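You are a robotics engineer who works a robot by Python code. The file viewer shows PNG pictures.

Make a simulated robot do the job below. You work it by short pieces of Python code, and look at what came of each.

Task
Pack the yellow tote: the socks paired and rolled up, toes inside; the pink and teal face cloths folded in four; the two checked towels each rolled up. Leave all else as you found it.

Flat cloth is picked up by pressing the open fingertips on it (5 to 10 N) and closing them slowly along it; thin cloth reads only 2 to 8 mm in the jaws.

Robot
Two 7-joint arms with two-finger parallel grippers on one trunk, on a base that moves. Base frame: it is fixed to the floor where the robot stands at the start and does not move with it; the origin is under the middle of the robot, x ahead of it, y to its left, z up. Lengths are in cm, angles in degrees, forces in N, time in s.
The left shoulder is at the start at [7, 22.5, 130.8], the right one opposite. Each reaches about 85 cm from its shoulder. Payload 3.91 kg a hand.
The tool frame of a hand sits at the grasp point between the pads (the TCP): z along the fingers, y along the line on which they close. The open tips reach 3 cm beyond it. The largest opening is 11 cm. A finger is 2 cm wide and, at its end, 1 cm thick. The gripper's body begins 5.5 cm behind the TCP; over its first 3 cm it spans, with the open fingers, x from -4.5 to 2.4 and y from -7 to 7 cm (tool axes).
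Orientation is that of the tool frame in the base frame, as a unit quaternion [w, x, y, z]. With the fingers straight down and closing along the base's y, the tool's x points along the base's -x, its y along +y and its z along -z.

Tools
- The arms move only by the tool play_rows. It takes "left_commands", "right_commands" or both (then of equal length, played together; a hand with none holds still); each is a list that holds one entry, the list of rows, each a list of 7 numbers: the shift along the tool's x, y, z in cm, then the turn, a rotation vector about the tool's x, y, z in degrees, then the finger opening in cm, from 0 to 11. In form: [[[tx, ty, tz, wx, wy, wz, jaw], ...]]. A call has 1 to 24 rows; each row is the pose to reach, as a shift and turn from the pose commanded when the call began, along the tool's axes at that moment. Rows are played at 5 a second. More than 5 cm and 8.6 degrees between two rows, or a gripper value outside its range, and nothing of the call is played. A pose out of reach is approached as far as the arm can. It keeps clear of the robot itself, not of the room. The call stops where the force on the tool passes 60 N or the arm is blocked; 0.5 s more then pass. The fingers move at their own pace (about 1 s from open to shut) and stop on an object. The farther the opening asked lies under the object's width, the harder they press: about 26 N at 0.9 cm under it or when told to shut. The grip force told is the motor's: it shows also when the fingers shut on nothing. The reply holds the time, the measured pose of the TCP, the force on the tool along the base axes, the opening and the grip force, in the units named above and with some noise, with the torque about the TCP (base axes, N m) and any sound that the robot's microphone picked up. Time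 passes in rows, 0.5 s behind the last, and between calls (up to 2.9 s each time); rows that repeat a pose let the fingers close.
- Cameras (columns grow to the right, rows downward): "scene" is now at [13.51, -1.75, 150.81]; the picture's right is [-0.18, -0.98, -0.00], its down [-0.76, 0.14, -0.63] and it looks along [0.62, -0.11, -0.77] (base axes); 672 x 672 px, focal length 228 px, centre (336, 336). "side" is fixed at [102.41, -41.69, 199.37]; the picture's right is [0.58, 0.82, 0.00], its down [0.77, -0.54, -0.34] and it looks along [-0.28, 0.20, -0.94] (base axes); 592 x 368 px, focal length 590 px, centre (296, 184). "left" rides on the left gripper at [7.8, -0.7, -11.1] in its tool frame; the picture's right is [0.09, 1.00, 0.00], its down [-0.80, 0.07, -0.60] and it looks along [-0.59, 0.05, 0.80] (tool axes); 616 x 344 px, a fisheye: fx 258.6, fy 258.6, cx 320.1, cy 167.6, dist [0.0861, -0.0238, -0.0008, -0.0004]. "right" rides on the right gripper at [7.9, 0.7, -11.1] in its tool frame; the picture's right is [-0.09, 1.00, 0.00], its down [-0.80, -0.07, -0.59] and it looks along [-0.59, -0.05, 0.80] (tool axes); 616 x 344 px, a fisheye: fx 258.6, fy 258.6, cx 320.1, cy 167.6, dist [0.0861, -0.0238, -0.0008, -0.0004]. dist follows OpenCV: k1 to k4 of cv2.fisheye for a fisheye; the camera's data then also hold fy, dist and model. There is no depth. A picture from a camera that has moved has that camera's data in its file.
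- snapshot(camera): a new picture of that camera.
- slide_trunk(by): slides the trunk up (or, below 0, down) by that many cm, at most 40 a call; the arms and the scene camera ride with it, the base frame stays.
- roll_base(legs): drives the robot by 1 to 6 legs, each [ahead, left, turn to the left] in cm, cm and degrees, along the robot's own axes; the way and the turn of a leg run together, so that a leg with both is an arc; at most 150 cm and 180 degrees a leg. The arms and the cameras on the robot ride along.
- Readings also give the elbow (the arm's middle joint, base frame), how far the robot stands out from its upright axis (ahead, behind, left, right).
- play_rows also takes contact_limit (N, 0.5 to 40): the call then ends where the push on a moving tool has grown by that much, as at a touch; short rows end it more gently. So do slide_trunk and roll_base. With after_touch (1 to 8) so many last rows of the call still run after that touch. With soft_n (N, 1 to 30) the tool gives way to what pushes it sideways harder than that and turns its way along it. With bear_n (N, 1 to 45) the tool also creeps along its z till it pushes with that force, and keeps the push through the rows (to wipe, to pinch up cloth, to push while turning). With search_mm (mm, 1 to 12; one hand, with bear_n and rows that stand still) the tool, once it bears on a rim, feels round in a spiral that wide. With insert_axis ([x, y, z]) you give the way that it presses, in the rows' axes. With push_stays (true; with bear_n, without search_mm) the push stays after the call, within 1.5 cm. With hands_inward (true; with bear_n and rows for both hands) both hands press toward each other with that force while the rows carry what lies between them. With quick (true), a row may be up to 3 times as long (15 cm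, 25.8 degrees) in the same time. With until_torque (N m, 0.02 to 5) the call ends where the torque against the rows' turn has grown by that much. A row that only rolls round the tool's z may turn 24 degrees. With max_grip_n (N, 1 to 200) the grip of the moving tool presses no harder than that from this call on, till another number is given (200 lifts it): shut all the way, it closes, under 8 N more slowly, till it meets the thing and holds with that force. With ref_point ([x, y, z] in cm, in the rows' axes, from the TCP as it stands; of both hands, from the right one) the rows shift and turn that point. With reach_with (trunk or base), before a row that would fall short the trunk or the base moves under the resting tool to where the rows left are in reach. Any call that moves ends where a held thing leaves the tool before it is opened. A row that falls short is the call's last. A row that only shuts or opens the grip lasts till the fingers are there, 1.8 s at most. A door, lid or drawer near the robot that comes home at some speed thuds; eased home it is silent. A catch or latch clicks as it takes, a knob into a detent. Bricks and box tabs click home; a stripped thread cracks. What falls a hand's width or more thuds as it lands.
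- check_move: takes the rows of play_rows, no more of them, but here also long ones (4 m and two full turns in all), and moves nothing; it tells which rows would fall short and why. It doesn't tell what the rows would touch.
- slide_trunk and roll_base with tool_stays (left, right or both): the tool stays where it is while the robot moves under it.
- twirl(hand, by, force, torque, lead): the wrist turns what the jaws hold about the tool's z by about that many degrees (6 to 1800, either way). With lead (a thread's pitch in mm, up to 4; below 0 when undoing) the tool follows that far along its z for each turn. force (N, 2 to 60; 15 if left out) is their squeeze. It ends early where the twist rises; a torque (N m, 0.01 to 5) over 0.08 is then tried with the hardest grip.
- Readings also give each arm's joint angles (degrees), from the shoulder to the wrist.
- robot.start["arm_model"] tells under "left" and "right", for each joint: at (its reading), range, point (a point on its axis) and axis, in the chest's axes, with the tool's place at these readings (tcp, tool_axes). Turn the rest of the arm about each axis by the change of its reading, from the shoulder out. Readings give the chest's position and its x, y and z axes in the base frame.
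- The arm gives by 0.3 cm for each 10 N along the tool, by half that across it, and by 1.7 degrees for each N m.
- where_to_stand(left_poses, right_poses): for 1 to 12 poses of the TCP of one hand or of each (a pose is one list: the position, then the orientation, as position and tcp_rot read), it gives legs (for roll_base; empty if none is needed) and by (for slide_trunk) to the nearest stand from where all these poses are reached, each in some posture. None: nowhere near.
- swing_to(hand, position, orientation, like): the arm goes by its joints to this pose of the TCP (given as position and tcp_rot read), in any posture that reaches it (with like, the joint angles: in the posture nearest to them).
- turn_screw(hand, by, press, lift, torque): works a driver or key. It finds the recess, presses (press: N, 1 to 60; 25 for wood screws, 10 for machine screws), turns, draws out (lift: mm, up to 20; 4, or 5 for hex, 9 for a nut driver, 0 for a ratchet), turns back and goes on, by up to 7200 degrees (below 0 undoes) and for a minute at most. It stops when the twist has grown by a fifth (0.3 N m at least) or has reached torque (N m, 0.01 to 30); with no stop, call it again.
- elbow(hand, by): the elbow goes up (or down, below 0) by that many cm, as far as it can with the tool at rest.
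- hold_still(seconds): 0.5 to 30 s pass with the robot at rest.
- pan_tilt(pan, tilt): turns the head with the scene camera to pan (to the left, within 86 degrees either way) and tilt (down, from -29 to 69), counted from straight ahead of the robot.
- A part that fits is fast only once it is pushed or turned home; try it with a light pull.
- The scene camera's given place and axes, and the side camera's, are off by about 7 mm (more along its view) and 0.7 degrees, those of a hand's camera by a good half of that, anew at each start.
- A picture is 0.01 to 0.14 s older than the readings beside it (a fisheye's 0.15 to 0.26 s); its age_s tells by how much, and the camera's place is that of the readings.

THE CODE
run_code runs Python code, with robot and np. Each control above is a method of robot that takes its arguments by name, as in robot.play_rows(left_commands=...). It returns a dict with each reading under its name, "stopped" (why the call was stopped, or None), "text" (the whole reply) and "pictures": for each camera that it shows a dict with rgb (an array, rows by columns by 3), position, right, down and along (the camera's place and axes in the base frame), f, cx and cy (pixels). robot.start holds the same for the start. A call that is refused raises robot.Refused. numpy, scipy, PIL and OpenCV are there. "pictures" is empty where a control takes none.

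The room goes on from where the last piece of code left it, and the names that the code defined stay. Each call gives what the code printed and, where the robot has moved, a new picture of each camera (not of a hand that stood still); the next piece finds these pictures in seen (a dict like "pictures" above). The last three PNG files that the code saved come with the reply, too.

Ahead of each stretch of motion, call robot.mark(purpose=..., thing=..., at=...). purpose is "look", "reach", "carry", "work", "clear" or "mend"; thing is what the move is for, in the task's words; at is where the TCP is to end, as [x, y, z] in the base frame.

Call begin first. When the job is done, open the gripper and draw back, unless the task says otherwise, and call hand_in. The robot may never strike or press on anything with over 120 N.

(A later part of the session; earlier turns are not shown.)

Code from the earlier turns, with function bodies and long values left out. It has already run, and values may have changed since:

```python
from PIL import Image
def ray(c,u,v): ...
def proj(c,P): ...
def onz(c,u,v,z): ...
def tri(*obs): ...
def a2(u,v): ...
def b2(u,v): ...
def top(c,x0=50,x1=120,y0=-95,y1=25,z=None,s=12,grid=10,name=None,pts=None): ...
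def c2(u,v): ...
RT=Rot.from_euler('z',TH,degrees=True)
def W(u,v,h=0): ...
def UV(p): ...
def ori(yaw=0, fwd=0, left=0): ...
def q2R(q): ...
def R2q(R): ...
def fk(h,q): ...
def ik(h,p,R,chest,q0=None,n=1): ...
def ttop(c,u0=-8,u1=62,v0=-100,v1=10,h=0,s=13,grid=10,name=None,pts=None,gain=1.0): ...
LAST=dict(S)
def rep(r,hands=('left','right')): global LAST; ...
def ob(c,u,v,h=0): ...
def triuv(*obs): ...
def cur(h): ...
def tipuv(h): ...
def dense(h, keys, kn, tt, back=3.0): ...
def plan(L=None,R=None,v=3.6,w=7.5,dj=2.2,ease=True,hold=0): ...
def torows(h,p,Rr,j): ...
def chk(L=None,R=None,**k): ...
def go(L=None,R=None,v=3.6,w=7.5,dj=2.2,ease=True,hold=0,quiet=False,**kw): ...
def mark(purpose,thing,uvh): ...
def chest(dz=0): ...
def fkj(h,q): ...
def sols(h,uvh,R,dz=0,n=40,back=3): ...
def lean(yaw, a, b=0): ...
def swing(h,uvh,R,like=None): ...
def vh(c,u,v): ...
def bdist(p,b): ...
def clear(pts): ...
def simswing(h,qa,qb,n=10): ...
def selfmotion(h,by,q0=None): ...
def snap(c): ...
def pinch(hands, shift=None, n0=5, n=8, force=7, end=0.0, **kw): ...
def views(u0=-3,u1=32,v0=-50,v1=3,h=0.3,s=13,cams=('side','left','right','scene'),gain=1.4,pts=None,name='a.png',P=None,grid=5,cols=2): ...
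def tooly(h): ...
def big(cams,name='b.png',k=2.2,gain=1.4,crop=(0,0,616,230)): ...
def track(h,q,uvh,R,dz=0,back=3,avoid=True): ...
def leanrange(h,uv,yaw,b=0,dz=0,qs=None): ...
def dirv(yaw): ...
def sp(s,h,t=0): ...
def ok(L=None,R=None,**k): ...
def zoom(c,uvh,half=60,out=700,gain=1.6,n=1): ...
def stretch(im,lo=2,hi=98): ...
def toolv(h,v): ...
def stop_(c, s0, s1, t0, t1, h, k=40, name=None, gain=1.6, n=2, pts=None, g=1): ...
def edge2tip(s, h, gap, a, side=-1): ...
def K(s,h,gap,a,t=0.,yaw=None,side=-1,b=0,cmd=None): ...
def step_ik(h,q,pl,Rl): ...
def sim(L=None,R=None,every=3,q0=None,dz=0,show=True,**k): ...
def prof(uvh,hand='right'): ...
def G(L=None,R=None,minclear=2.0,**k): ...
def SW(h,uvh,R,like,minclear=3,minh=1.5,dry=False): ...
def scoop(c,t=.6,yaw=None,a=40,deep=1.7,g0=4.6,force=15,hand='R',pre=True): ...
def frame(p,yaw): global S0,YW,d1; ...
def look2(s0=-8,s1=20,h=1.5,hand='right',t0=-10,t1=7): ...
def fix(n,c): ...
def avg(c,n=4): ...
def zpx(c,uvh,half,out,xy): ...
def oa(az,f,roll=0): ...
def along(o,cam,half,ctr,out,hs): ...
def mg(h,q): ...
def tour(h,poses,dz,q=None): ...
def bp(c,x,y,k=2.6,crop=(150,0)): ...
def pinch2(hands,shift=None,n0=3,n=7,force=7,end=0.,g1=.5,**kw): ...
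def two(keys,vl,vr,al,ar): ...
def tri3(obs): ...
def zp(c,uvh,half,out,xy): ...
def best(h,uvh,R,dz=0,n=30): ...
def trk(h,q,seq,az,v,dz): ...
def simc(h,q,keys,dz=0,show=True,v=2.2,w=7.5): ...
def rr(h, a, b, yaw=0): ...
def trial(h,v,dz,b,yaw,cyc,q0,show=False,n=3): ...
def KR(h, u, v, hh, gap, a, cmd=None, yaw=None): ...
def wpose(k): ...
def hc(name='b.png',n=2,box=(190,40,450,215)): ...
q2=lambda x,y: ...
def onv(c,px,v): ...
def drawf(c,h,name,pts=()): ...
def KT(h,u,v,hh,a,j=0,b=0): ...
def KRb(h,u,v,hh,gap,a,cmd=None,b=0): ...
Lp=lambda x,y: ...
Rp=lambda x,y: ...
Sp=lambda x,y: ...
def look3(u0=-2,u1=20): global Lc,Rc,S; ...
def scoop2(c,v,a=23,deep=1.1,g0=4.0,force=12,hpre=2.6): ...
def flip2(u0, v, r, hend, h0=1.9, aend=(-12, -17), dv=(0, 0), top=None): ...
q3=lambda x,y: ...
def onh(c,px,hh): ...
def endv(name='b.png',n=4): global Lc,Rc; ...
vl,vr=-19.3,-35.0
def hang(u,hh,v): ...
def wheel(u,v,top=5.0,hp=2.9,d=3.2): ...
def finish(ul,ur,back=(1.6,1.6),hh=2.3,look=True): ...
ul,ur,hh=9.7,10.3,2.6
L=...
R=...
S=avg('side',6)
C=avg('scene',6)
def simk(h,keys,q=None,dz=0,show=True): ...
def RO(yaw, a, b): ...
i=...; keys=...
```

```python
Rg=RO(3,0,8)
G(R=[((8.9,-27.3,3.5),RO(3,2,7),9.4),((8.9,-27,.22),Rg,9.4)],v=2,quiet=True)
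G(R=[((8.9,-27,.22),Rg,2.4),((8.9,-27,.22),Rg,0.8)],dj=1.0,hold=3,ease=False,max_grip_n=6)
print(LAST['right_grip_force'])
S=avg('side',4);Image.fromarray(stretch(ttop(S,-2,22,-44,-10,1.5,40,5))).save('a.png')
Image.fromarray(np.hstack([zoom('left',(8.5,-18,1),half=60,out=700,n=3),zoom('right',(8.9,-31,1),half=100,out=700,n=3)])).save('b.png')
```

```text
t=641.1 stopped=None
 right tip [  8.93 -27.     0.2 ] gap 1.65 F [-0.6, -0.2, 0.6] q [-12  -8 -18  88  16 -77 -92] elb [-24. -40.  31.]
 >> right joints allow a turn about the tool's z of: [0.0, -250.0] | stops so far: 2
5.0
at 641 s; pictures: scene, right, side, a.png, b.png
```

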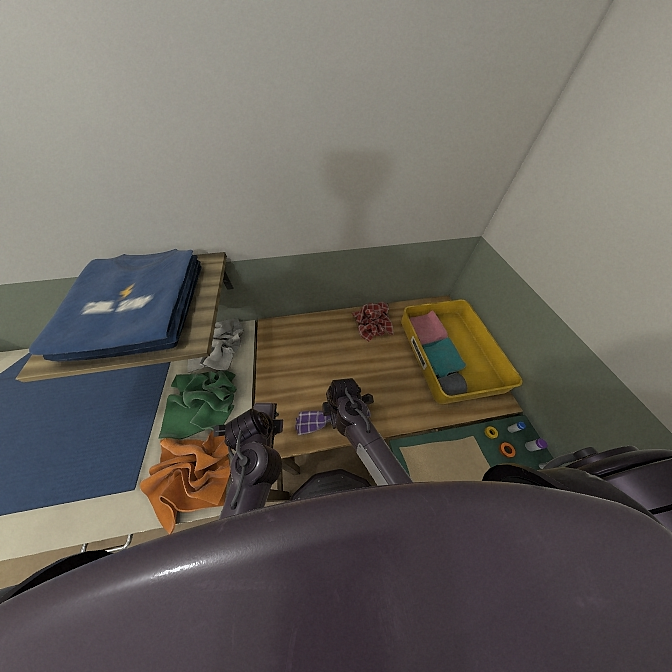

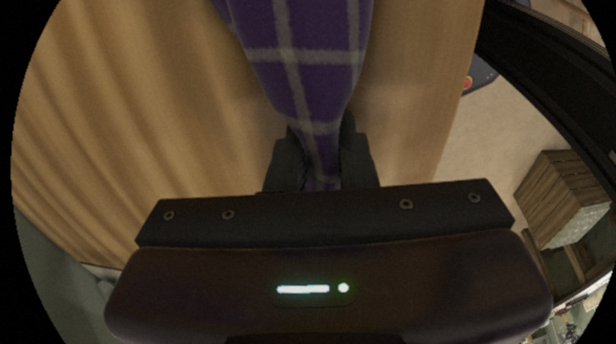

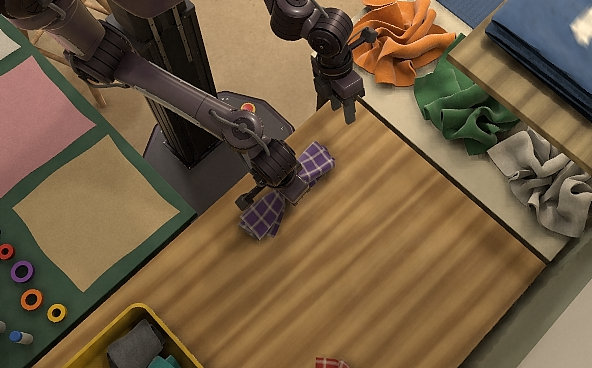

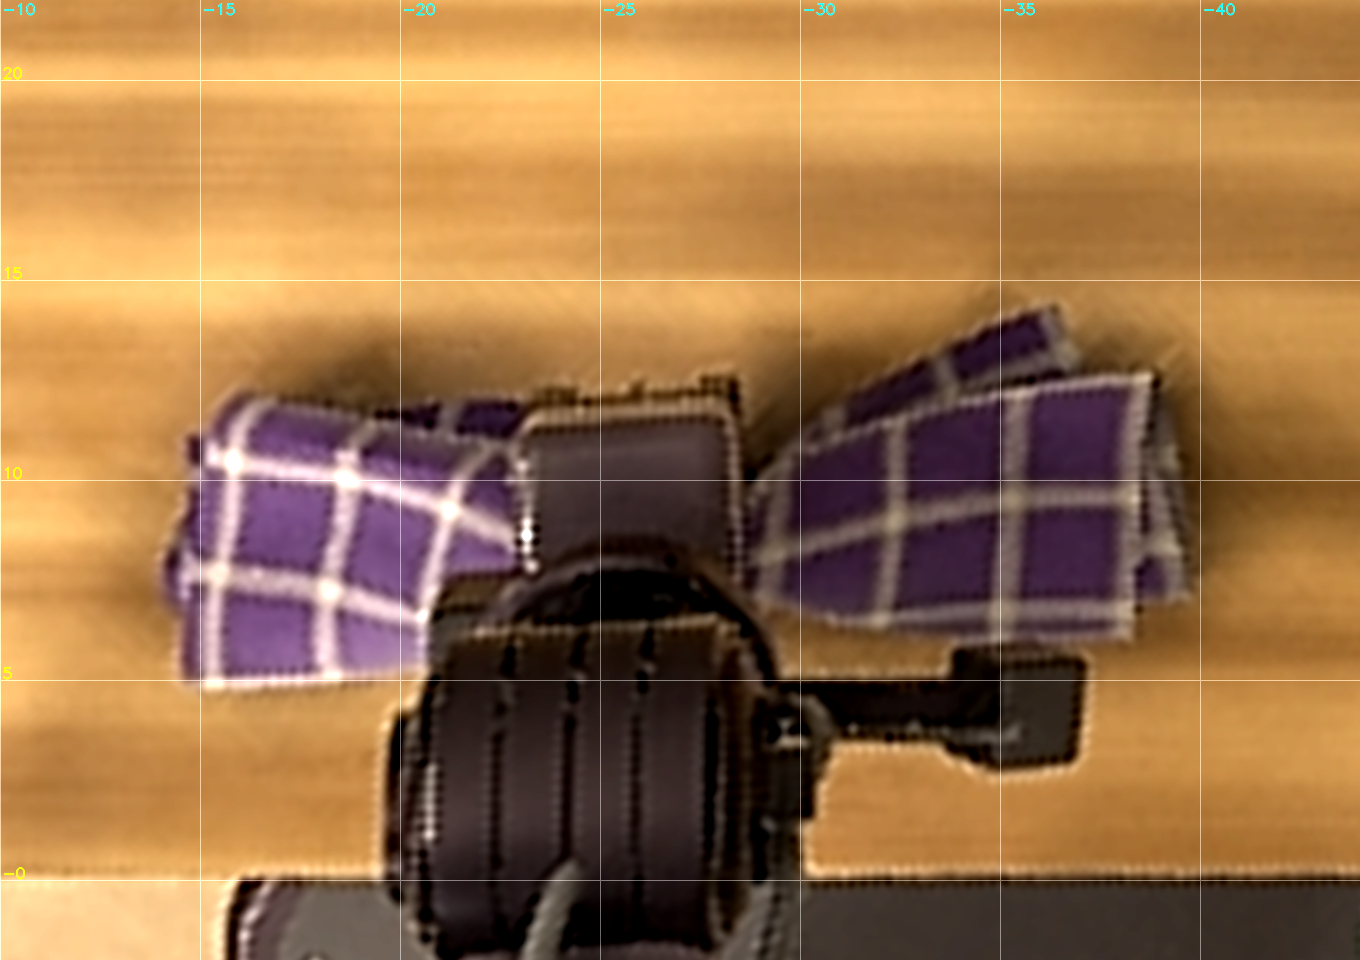

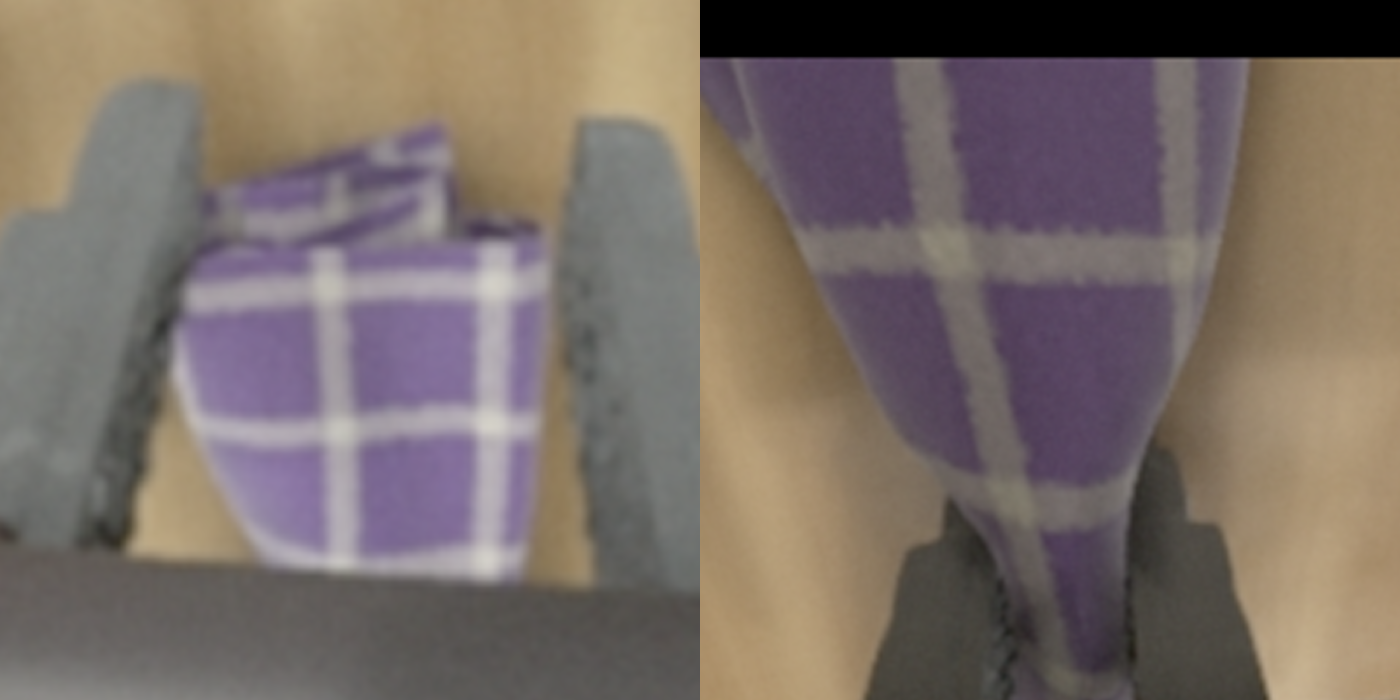

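```python
b=8
R=[((9.5,-28.5,6),RO(0,3,b),0),((12,-36,12),RO(-14,8,b),0),((18,-54,15),RO(-45,13,b),0),((22.5,-75,15),RO(-80,18,b),0),((22.5,-84.5,12.5),RO(-90,20,b),0)]
print(ok(None,R,v=3));sim(None,R,v=3,every=4)
mark('carry','purple towel roll into the yellow tote',(22.5,-87,1.5))
G(R=R[:2],v=2.6)
Image.fromarray(np.hstack([zoom('left',(12,-30,11),half=90,out=700,n=2),zoom('side',(12,-36,12),half=100,out=700,n=2)])).save('b.png')
```

```text
23 rows: every row is in reach
r 0 err 0.0 [-13  -8 -19  91  17 -79 -92] elb [-25. -40.  31.] (13.2, 'table', 4)
r 4 err 0.0 [-16  -1 -18 111  24 -86 -87] elb [-26. -44.  31.] (19.8, 'Rshelf', 1)
r 8 err 0.0 [-13  -1  -4 114  28 -88 -85] elb [-25. -44.  31.] (19.4, 'Rshelf', 1)
r 12 err 0.0 [ -5   0  10 107  32 -87 -83] elb [-20. -45.  30.] (18.9, 'Rshelf', 1)
r 16 err 0.0 [  7   6  18  92  36 -83 -76] elb [-14. -49.  31.] (17.0, 'Rshelf', 1)
r 20 err 0.0 [ 19  13  28  72  35 -74 -71] elb [ -9. -52.  34.] (12.6, 'Rwall', 4)
r 22 err 0.0 [ 24  16  32  62  32 -69 -69] elb [ -7. -54.  35.] (8.9, 'Rwall', 4)
right worst (8.9, 'Rwall', 4)
t=643.4 stopped=None
 right tip [ 11.93 -36.07  11.99] gap 1.65 F [-0.8, -0.6, -0.2] q [-18   0 -16 114  23 -86 -85] elb [-27. -45.  31.]
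 >> right joints allow a turn about the tool's z of: [310.0, -170.0] | stops so far: 2
at 644 s; pictures: scene, right, side, b.png
```

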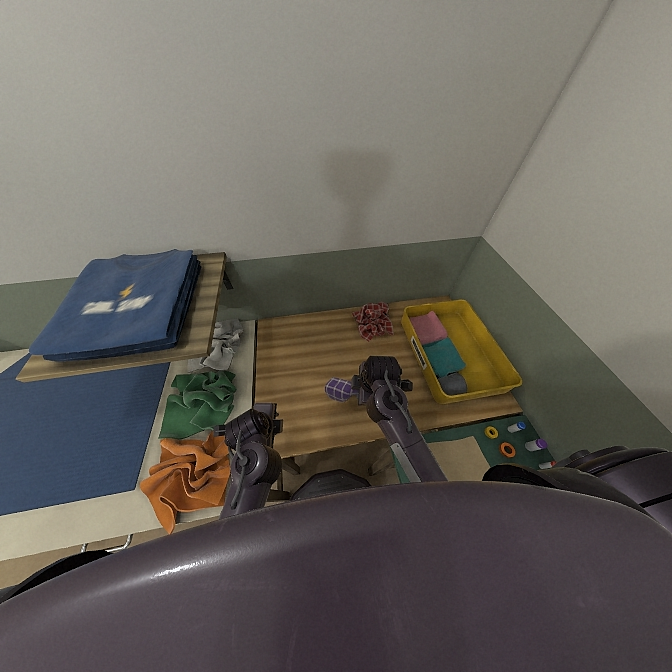

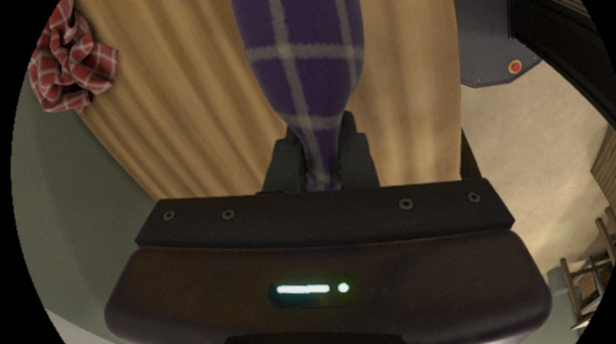

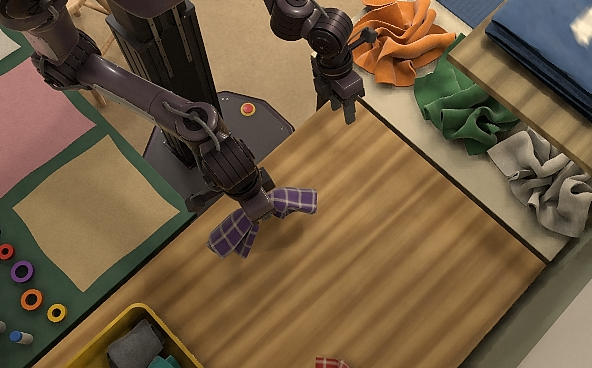

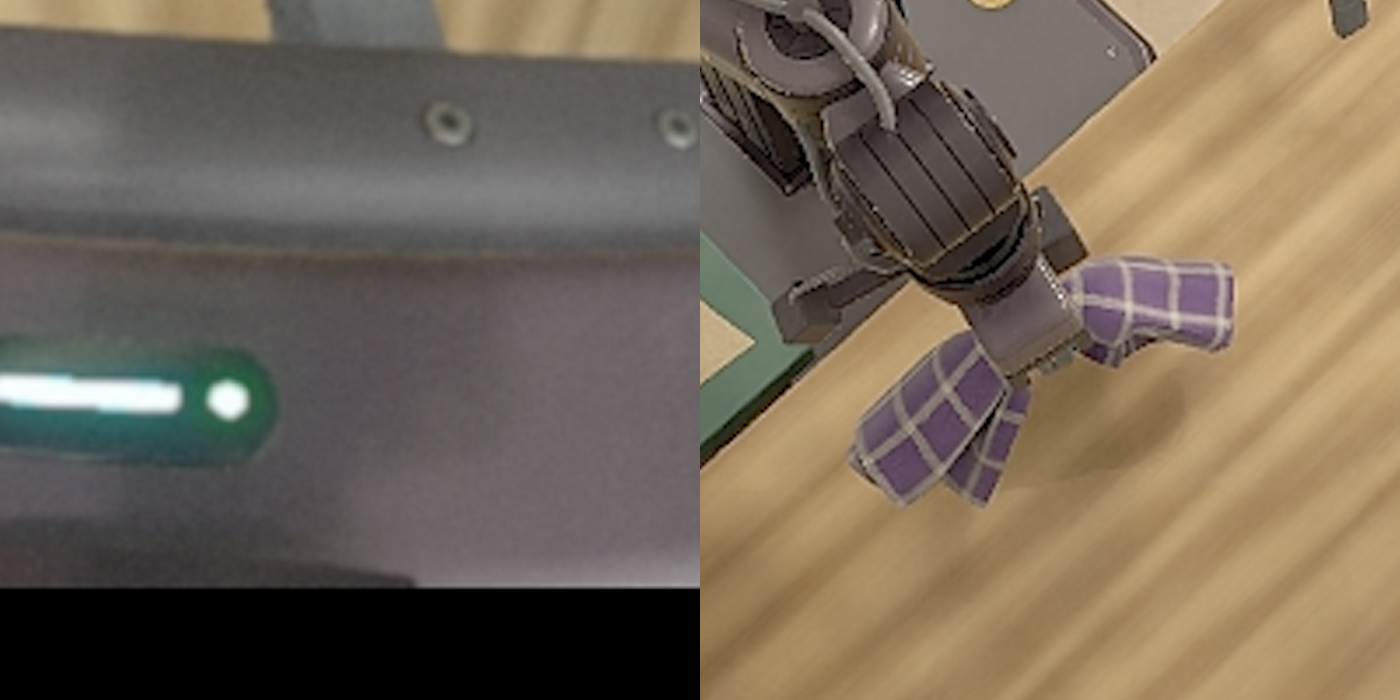

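```python
R=[((18,-54,16),RO(-45,13,b),0),((22.5,-75,16.5),RO(-80,18,b),0),((22.5,-85,13.5),RO(-90,20,b),0)]
G(R=R,v=2.8)
Image.fromarray(np.hstack([zoom('scene',(22.5,-85,9),half=60,out=700,n=4),zoom('left',(22.5,-85,9),half=60,out=700,n=2)])).save('b.png')
```

```text
t=648.6 stopped=None
 right tip [ 22.51 -84.91  13.42] gap 1.48 F [0.0, 0.6, 0.0] q [ 22  16  31  66  31 -72 -67] elb [ -7. -54.  34.]
 >> right joints allow a turn about the tool's z of: [360.0, -240.0] | stops so far: 2
at 650 s; pictures: scene, right, side, b.png
```

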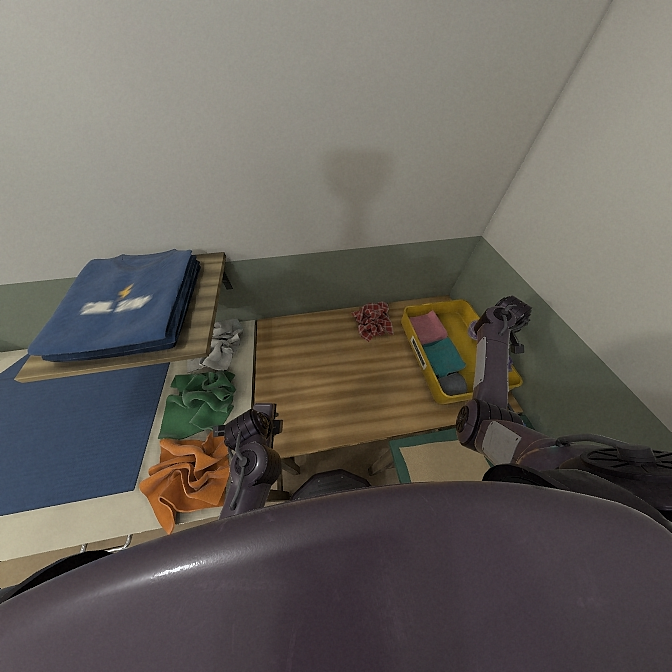

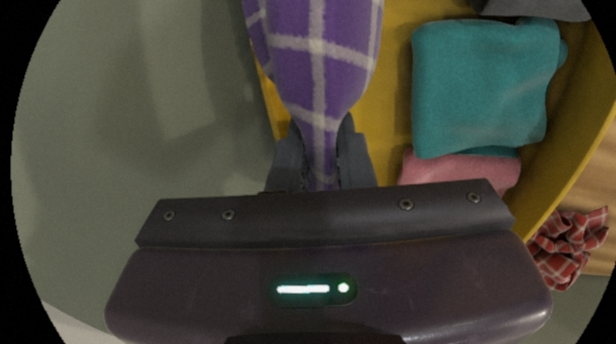

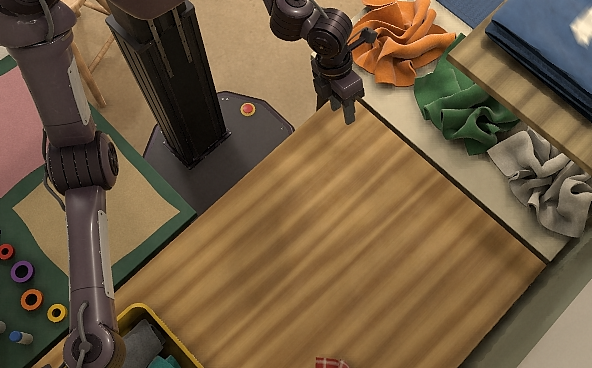

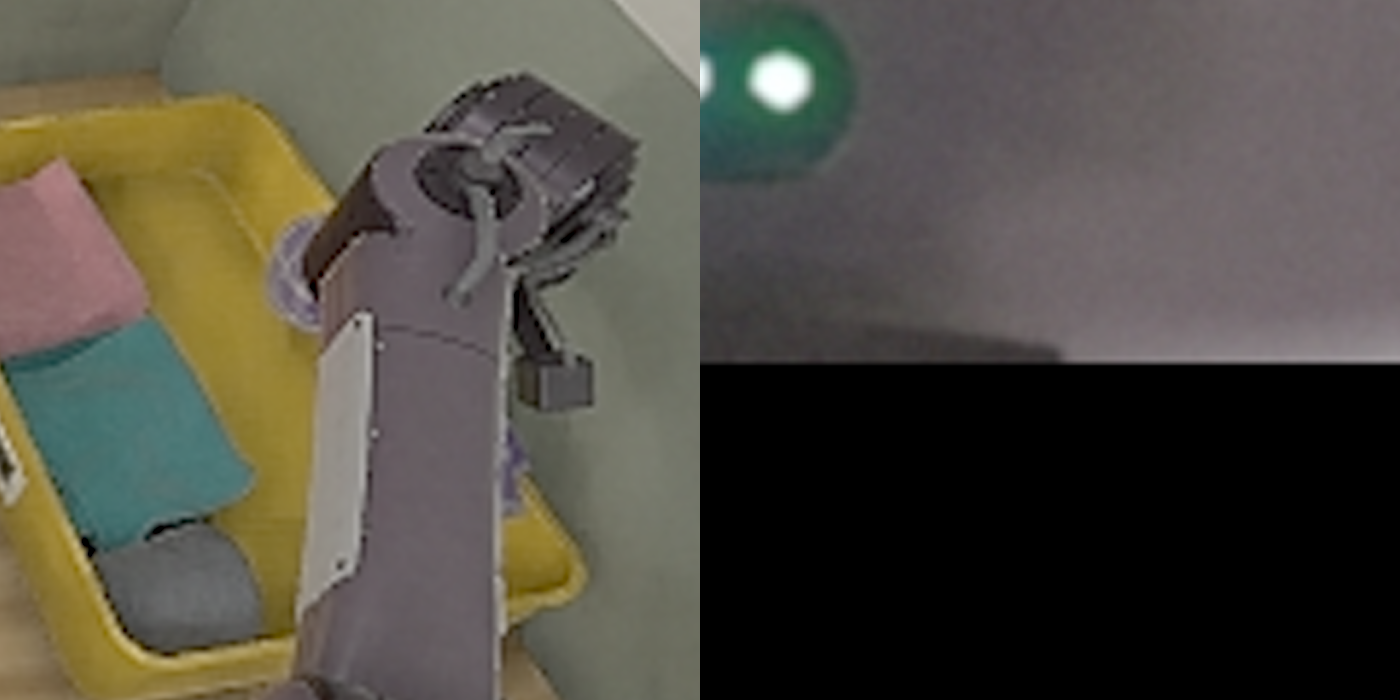

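```python
Rp_=RO(-90,20,b)
R=[((22.7,-84.3,9),Rp_,0),((22.7,-85,6),Rp_,0),((22.7,-86.7,3.8),Rp_,0),((22.7,-87.1,1.5),RO(-90,19,b),0)]
print(ok(None,R,v=1.6));sim(None,R,v=1.6,every=4)
G(R=R,v=1.6,contact_limit=10)
Image.fromarray(np.hstack([zoom('scene',(22.5,-85,3),half=60,out=700,n=4),zoom('right',(20,-86,2),half=150,out=700,n=2)])).save('b.png')
```

```text
9 rows: every row is in reach
r 0 err 0.0 [ 23  16  31  63  31 -70 -66] elb [ -7. -54.  35.] (8.7, 'Rwall', 4)
r 4 err 0.0 [ 26  16  35  50  25 -58 -63] elb [ -6. -54.  35.] (8.5, 'Rwall', 4)
r 8 err 0.0 [ 35  24  36  24  17 -45 -58] elb [ -3. -58.  39.] (4.3, 'tote', 4)
right worst (4.3, 'tote', 4)
t=660.0 stopped=None
 right tip [ 22.74 -87.16   1.49] gap 1.45 F [-2.0, 0.0, 0.6] q [ 33  23  37  27  18 -46 -59] elb [ -3. -58.  38.]
 >> right joints allow a turn about the tool's z of: [270.0, -200.0] | stops so far: 2
at 660 s; pictures: scene, right, side, b.png
```

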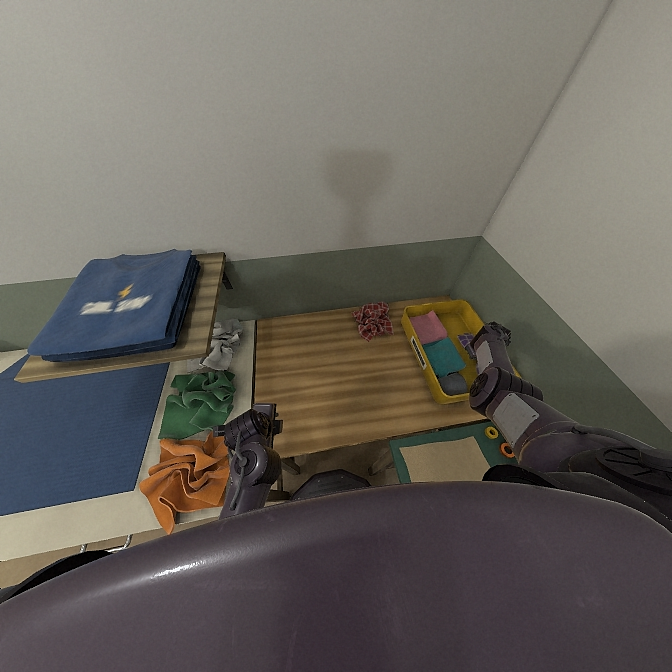

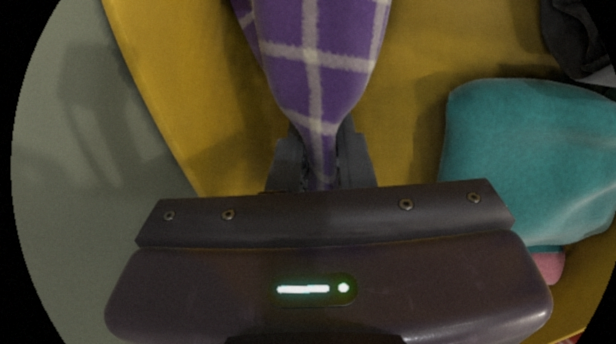

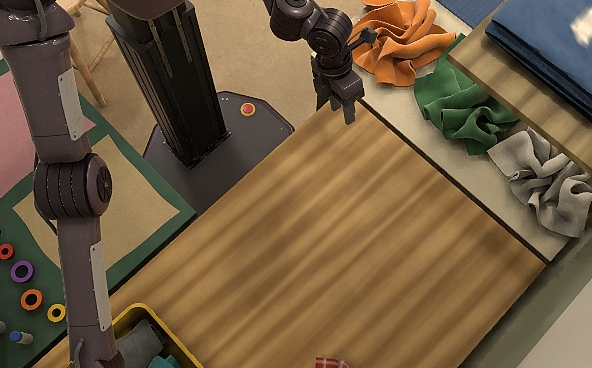

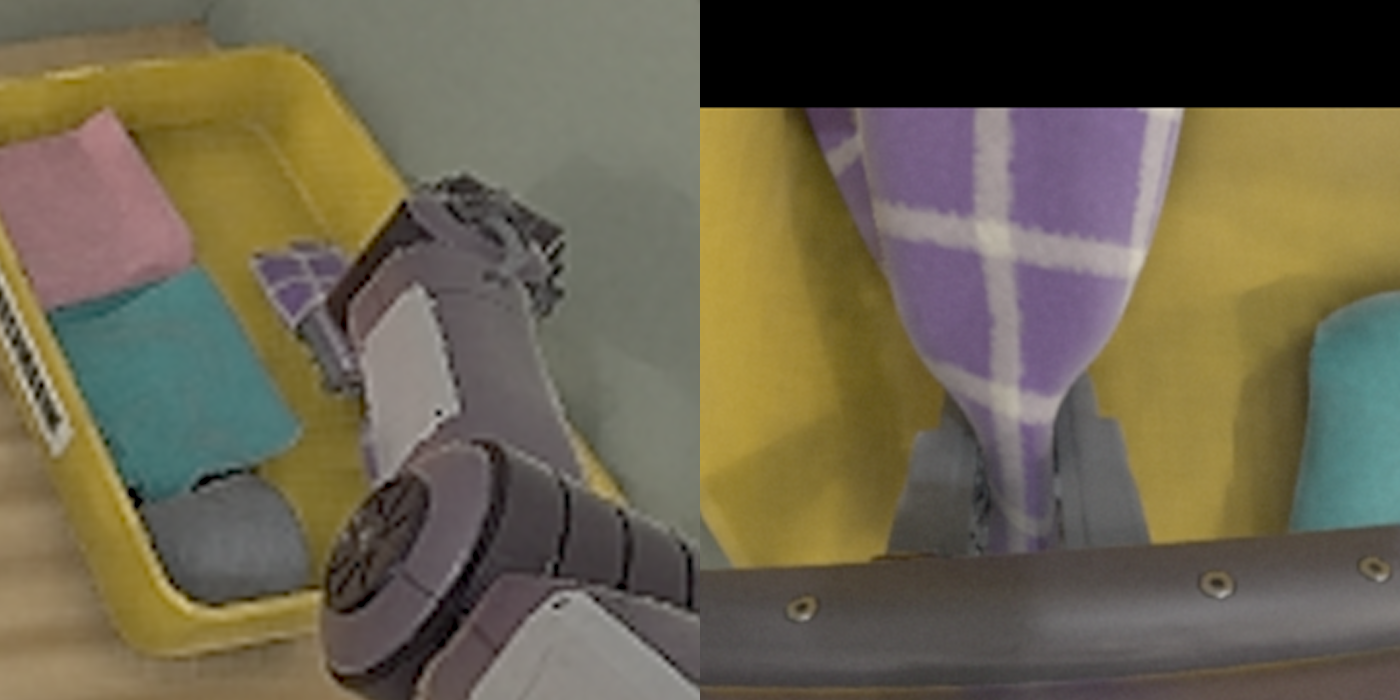

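```python
Rp_=RO(-90,19,b)
mark('clear','purple towel roll',(22.5,-83,14))
G(R=[((22.7,-87.8,1.5),Rp_,1.4),((22.7,-87.7,1.8),Rp_,4.2)],v=.8,dj=.9,ease=False,max_grip_n=200,quiet=True)
G(R=[((22.2,-86.2,6.2),Rp_,4.4),((22,-84.5,11),RO(-90,16,b),4.4),((24,-78,16),RO(-90,8,10),4.4)],v=2)
Image.fromarray(np.hstack([zoom('scene',(22.5,-85,3),half=60,out=700,n=4),zoom('right',(22,-86,2),half=130,out=700,n=3)])).save('b.png')
```

```text
t=664.7 stopped=None
 right tip [ 23.88 -78.03  15.99] gap 4.52 F [-1.3, -1.4, -0.8] q [ 22  12  31  74  33 -86 -67] elb [ -7. -52.  34.]
 >> right joints allow a turn about the tool's z of: [360.0, -240.0] | stops so far: 2
at 665 s; pictures: scene, right, side, b.png
```

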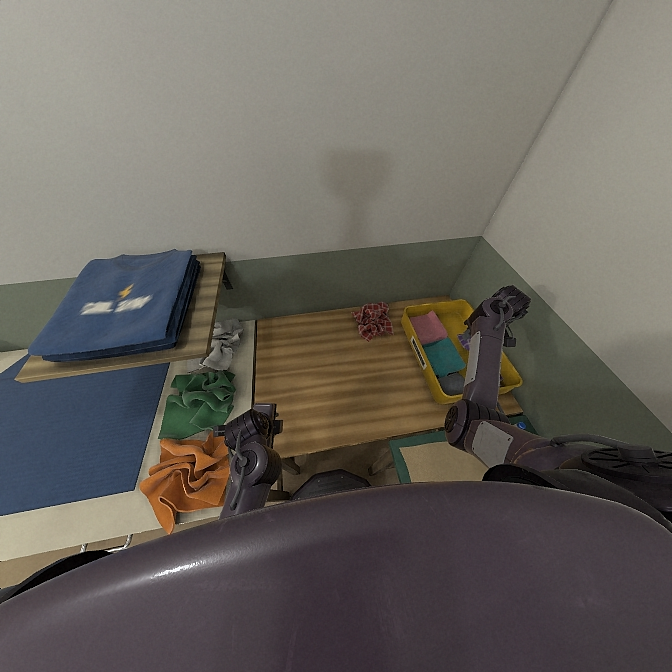

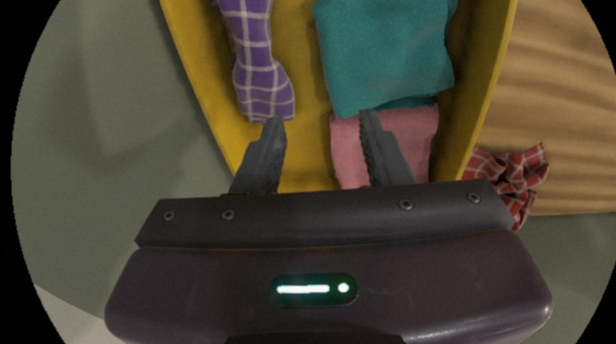

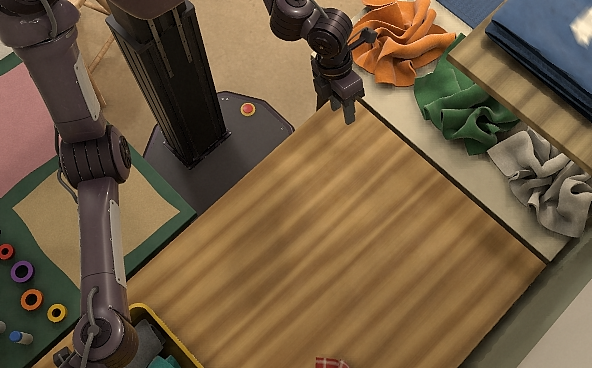

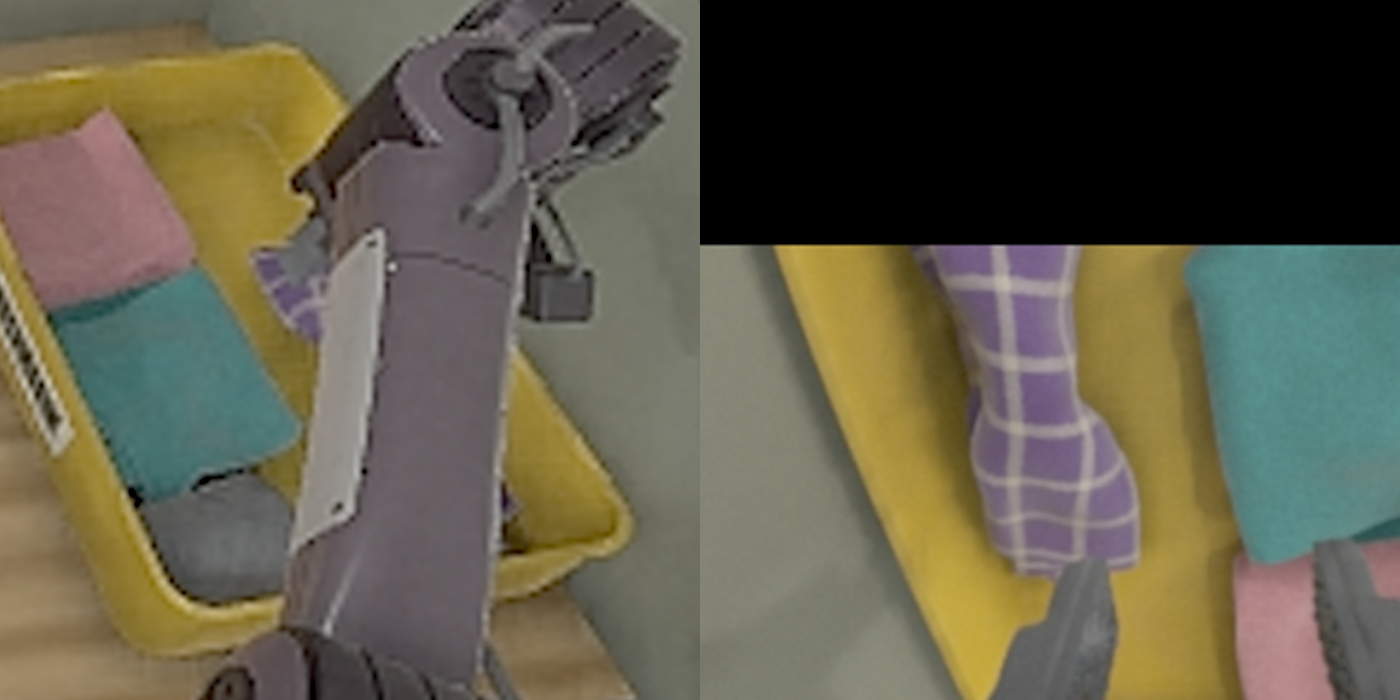

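```python
R=[((29,-64,16),oa(0,20),4.4),((36,-52,11),oa(0,32),4.4)]
print(ok(None,R,v=3));sim(None,R,v=3,every=4)
mark('reach','red checked towel: a corner',(38,-49,1))
G(R=R,v=3)
Rc=avg('right',8);C=avg('scene',8)
Image.fromarray(np.hstack([stretch(ttop(Rc,33,60,-66,-39,1.5,26,5)),stretch(ttop(C,33,60,-66,-39,1.5,26,5))])).save('a.png')
Image.fromarray(stretch(np.array(Image.fromarray(Rc['rgb'][0:200,190:450]).resize((1300,1000),Image.BICUBIC)))).save('b.png')
Image.fromarray(stretch(ttop(C,0,56,-98,-56,2,18,5))).save('c.png')
```

```text
11 rows: every row is in reach
r 0 err 0.0 [ 23  11  31  74  33 -85 -66] elb [ -7. -52.  34.] (13.2, 'Rwall', 3)
r 4 err 0.0 [ 22  -3  30  83  35 -82 -65] elb [ -7. -44.  33.] (19.0, 'tote', 4)
r 8 err 0.0 [ 15  -8  24  83   5 -67 -30] elb [-10. -41.  32.] (16.5, 'tote', 4)
r 10 err 0.0 [ 15  -8  20  77   3 -59 -24] elb [-10. -41.  32.] (15.7, 'tote', 4)
right worst (13.2, 'Rwall', 3)
t=669.0 stopped=None
 right tip [ 36.03 -52.05  11.05] gap 4.52 F [-0.4, 0.1, -1.1] q [ 13  -4  16  78  -3 -59 -14] elb [-11. -44.  32.]
 >> right joints allow a turn about the tool's z of: [20.0, -310.0] | stops so far: 2
at 669 s; pictures: scene, right, side, a.png, b.png, c.png
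```

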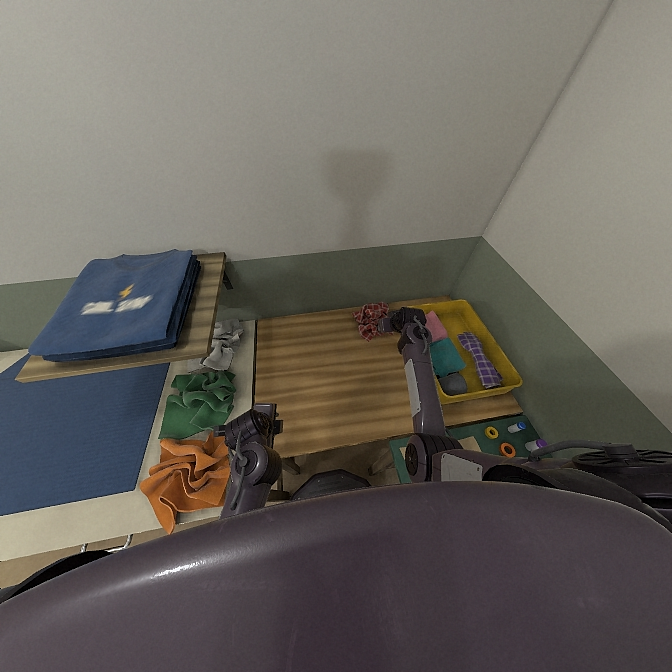

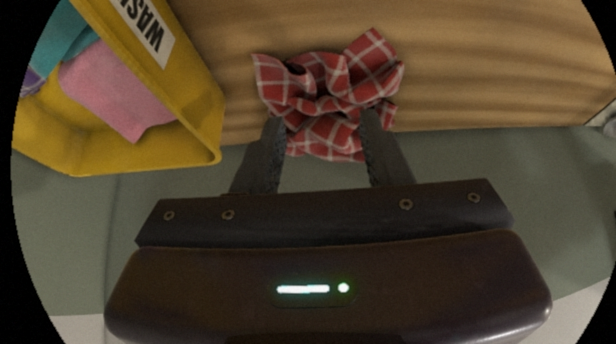

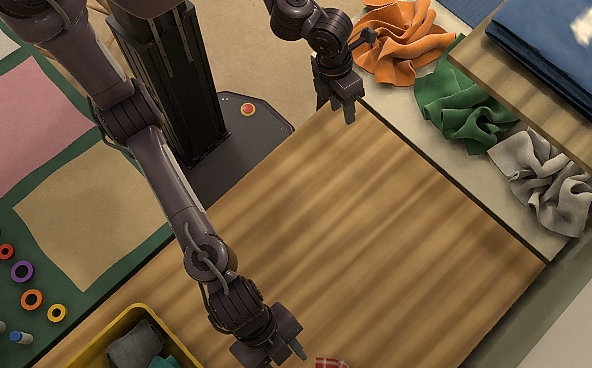

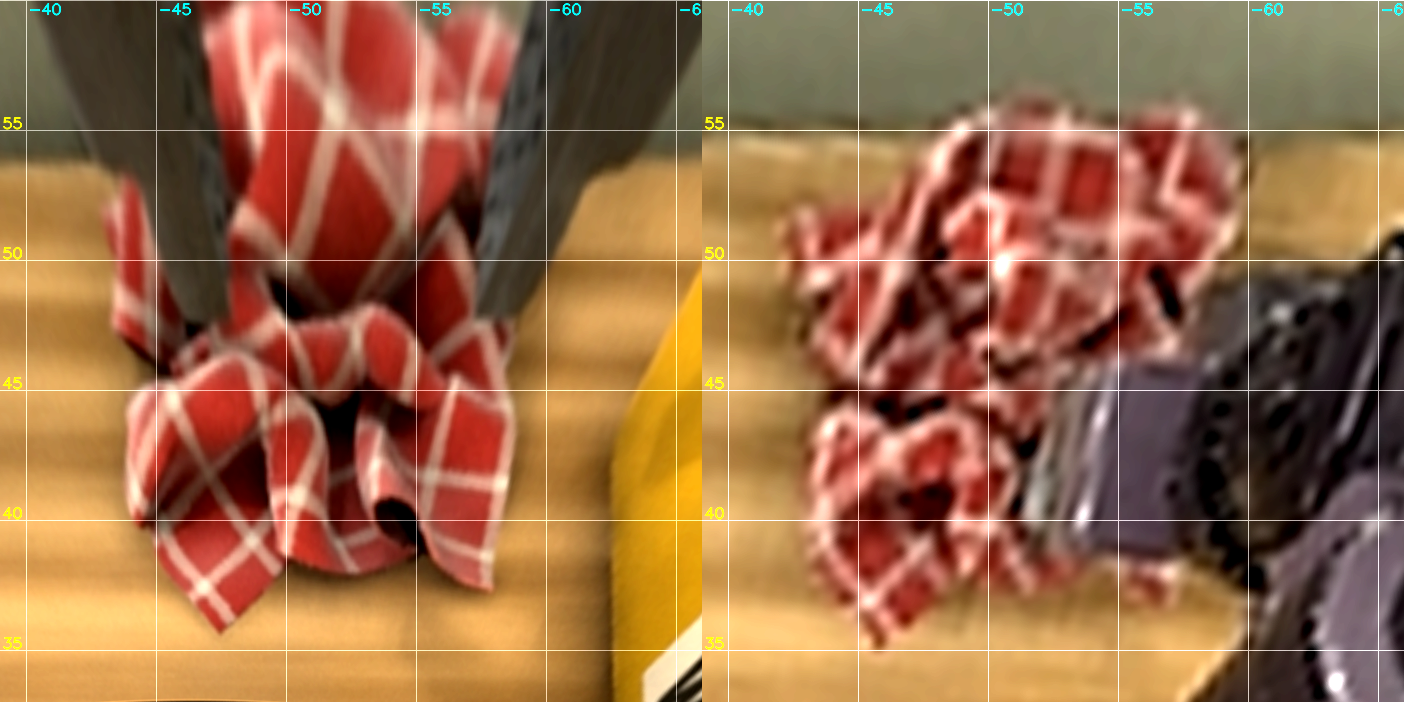

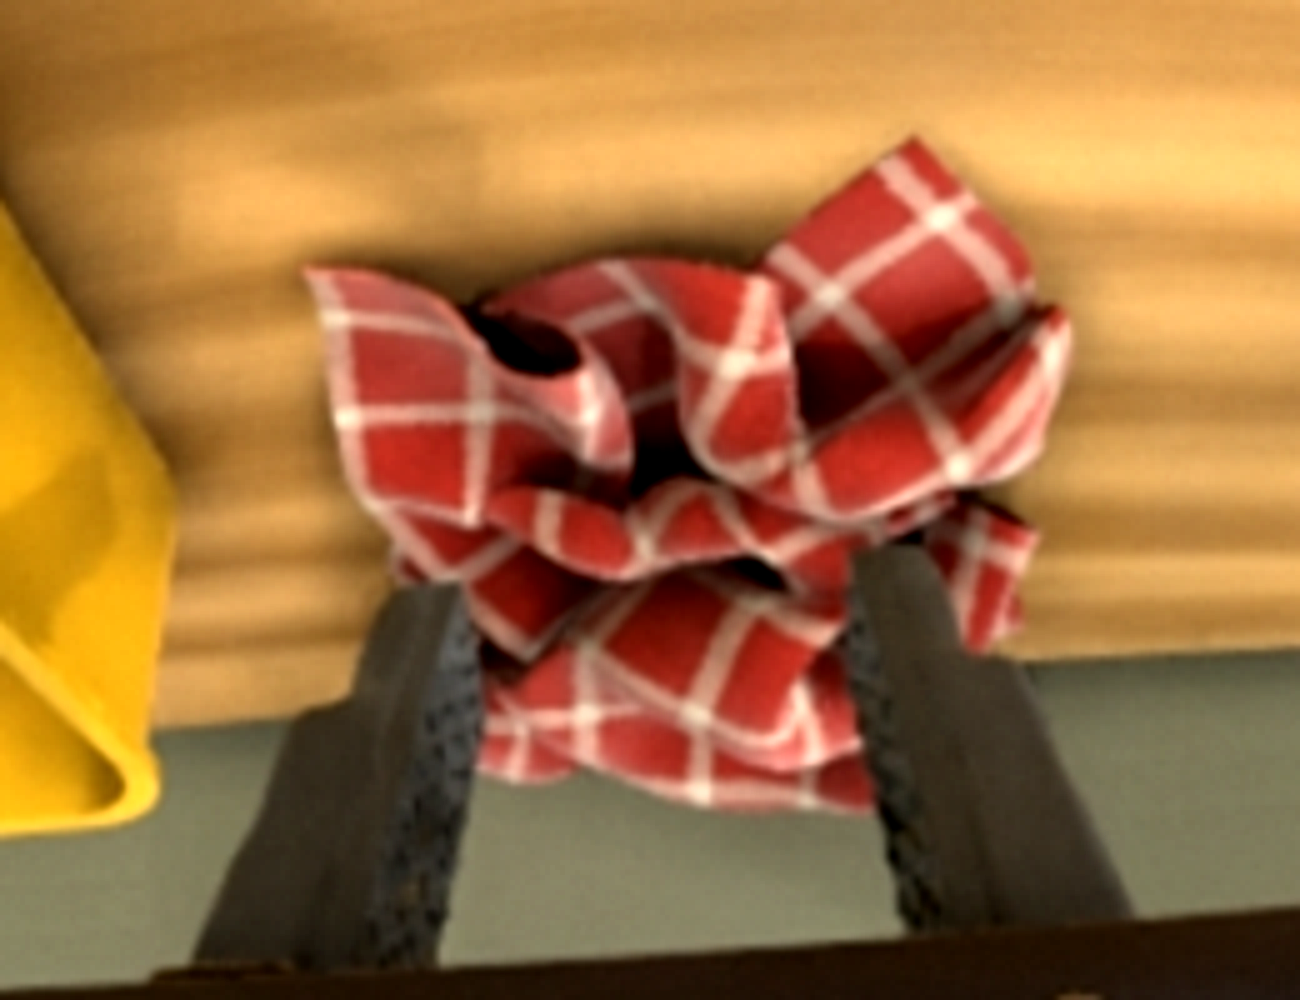

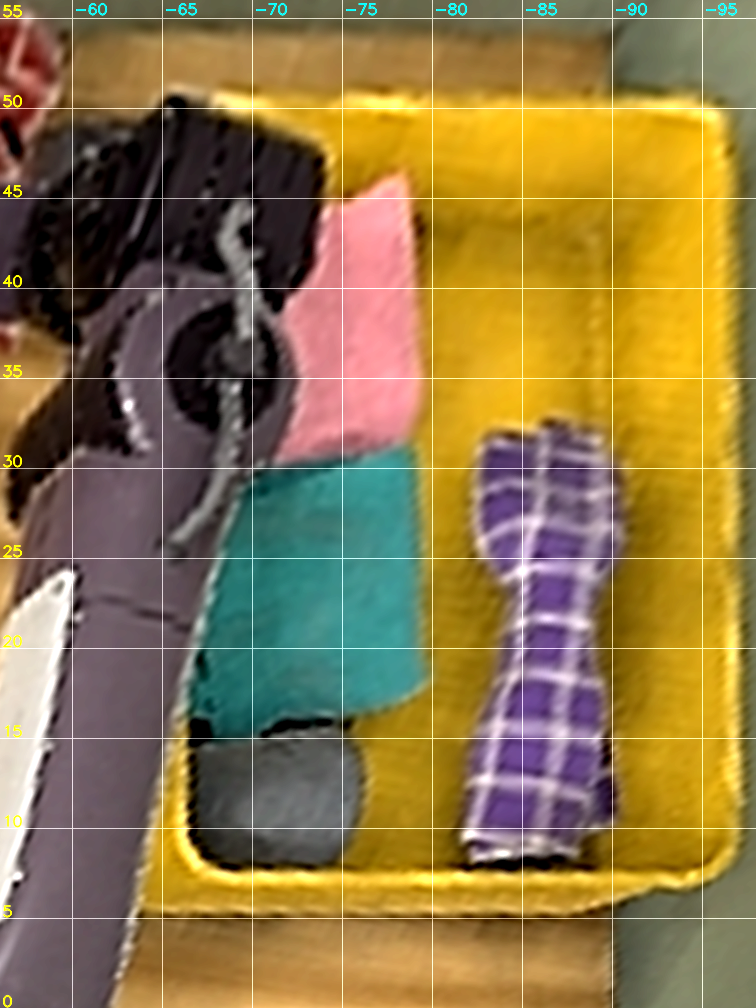

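```python
Rp=lambda x,y:(190+(x+.5)/5-.5,(y+.5)/5-.5)
for k,p in (('RA',(915,138)),('x1',(940,215)),('x2',(830,295)),('x3',(910,383)),('hemL',(765,262)),('longL',(1032,280))): print(k,onh(Rc,Rp(*p),.3))
for hh in (.3,1.5,2.5): print('RB',hh,onh(Rc,Rp(305,268),hh))
for dz in (0,-4,-8):
  for p in ((25,-42.5),(27,-40),(25,-38),(22,-42)):
    for az,t in ((-35,25),(-35,38)):
        print(dz,p,az,t,best('left',(p[0],p[1],.2),oa(az,t),dz=dz,n=8))
```

```text
RA [ 36.62 -47.17   0.3 ]
x1 [ 38.45 -46.55   0.3 ]
x2 [ 40.42 -48.51   0.3 ]
x3 [ 43.18 -46.69   0.3 ]
hemL [ 39.43 -49.78   0.3 ]
longL [ 40.21 -44.52   0.3 ]
RB 0.3 [ 38.36 -58.36   0.3 ]
RB 1.5 [ 37.29 -57.91   1.5 ]
RB 2.5 [ 36.39 -57.53   2.5 ]
0 (25, -42.5) -35 25 None
0 (25, -42.5) -35 38 (5, [30, -18, -66, 30, 1, -27, 36], (8.2, 'table', 4))
0 (27, -40) -35 25 None
0 (27, -40) -35 38 (9, [32, -14, -66, 32, -2, -26, 37], (8.2, 'table', 4))
0 (25, -38) -35 25 (8, [48, -15, -94, 30, -29, -25, 82], (10.2, 'table', 4))
0 (25, -38) -35 38 (16, [27, -7, -65, 45, -1, -30, 35], (8.2, 'table', 4))
0 (22, -42) -35 25 (1, [47, -22, -100, 25, -29, -24, 88], (10.2, 'table', 4))
0 (22, -42) -35 38 (10, [24, -13, -66, 42, 5, -31, 32], (8.2, 'table', 4))
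-4 (25, -42.5) -35 25 (2, [51, -21, -91, 27, -33, -28, 83], (10.2, 'table', 4))
-4 (25, -42.5) -35 38 (11, [27, -12, -63, 47, 0, -36, 32], (8.2, 'table', 4))
-4 (27, -40) -35 25 (6, [51, -17, -88, 29, -33, -27, 80], (10.2, 'table', 4))
-4 (27, -40) -35 38 (15, [52, -8, -105, 47, -16, -27, 91], (8.2, 'table', 4))
-4 (25, -38) -35 25 (15, [50, -8, -89, 45, -34, -33, 84], (10.1, 'table', 4))
-4 (25, -38) -35 38 (22, [52, -1, -106, 57, -15, -32, 91], (8.2, 'table', 4))
-4 (22, -42) -35 25 (8, [50, -15, -94, 42, -34, -33, 90], (10.2, 'table', 4))
-4 (22, -42) -35 38 (14, [22, -9, -64, 55, 5, -40, 28], (8.2, 'table', 4))
-8 (25, -42.5) -35 25 (8, [54, -15, -88, 41, -39, -34, 89], (10.2, 'table', 4))
-8 (25, -42.5) -35 38 (15, [58, -8, -107, 56, -22, -33, 100], (8.2, 'table', 4))
-8 (27, -40) -35 25 (11, [52, -12, -82, 42, -39, -35, 82], (10.1, 'table', 4))
-8 (27, -40) -35 38 (20, [55, -3, -101, 57, -21, -33, 91], (8.2, 'table', 4))
-8 (25, -38) -35 25 (19, [50, -4, -82, 54, -40, -39, 84], (10.2, 'table', 4))
-8 (25, -38) -35 38 (25, [55, 2, -101, 66, -20, -36, 92], (8.2, 'table', 4))
-8 (22, -42) -35 25 (12, [53, -11, -91, 51, -41, -38, 94], (10.1, 'table', 4))
-8 (22, -42) -35 38 (17, [60, -6, -112, 64, -22, -37, 107], (8.2, 'table', 4))
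at 669 s; pictures: none, as the robot has not moved
```

```python
R=[((38,-48.5,4.5),oa(0,31),0),((39.3,-47.1,1.0),oa(0,30),0)]
L=[((11,-14,9),oa(-60,28),4),((15,-21,8),oa(-35,38),4)]
print(ok(L,R,v=2.6));sim(L,R,v=2.6,every=3);
```

```text
12 rows: every row is in reach
l 0 err 0.0 [ -29   -2  -19  117   32  -69 -115] elb [-33.  -2.  33.] (14.5, 'Lshelf', 3)
l 3 err 0.0 [-25  -2  -2 114 -36 -72 -44] elb [-31.  -1.  32.] (11.7, 'Lshelf', 3)
l 6 err 0.0 [-17  -2   3 106 -60 -64  -7] elb [-27.  -1.  31.] (9.7, 'Lshelf', 3)
l 9 err 0.0 [-22   0 -11 106 -25 -52 -11] elb [-30.  -0.  32.] (13.3, 'Lshelf', 3)
l 11 err 0.0 [-22  -1 -19 103  -6 -46 -14] elb [-29.  -1.  32.] (16.0, 'table', 4)
left worst (9.7, 'Lshelf', 3)
r 0 err 0.0 [ 14  -4  16  76  -2 -58 -14] elb [-11. -43.  32.] (15.4, 'tote', 4)
r 3 err 0.0 [ 16  -4  14  69   0 -53 -14] elb [-10. -43.  32.] (14.3, 'tote', 4)
r 6 err 0.0 [ 19  -3  12  60   1 -48 -13] elb [ -8. -43.  33.] (13.5, 'tote', 4)
r 9 err 0.0 [ 24  -3  11  50   2 -43 -13] elb [ -6. -44.  34.] (11.5, 'table', 4)
r 11 err 0.0 [ 27  -3  11  43   3 -40 -13] elb [ -5. -44.  35.] (10.3, 'table', 4)
right worst (10.3, 'table', 4)
at 669 s; pictures: scene, side
```

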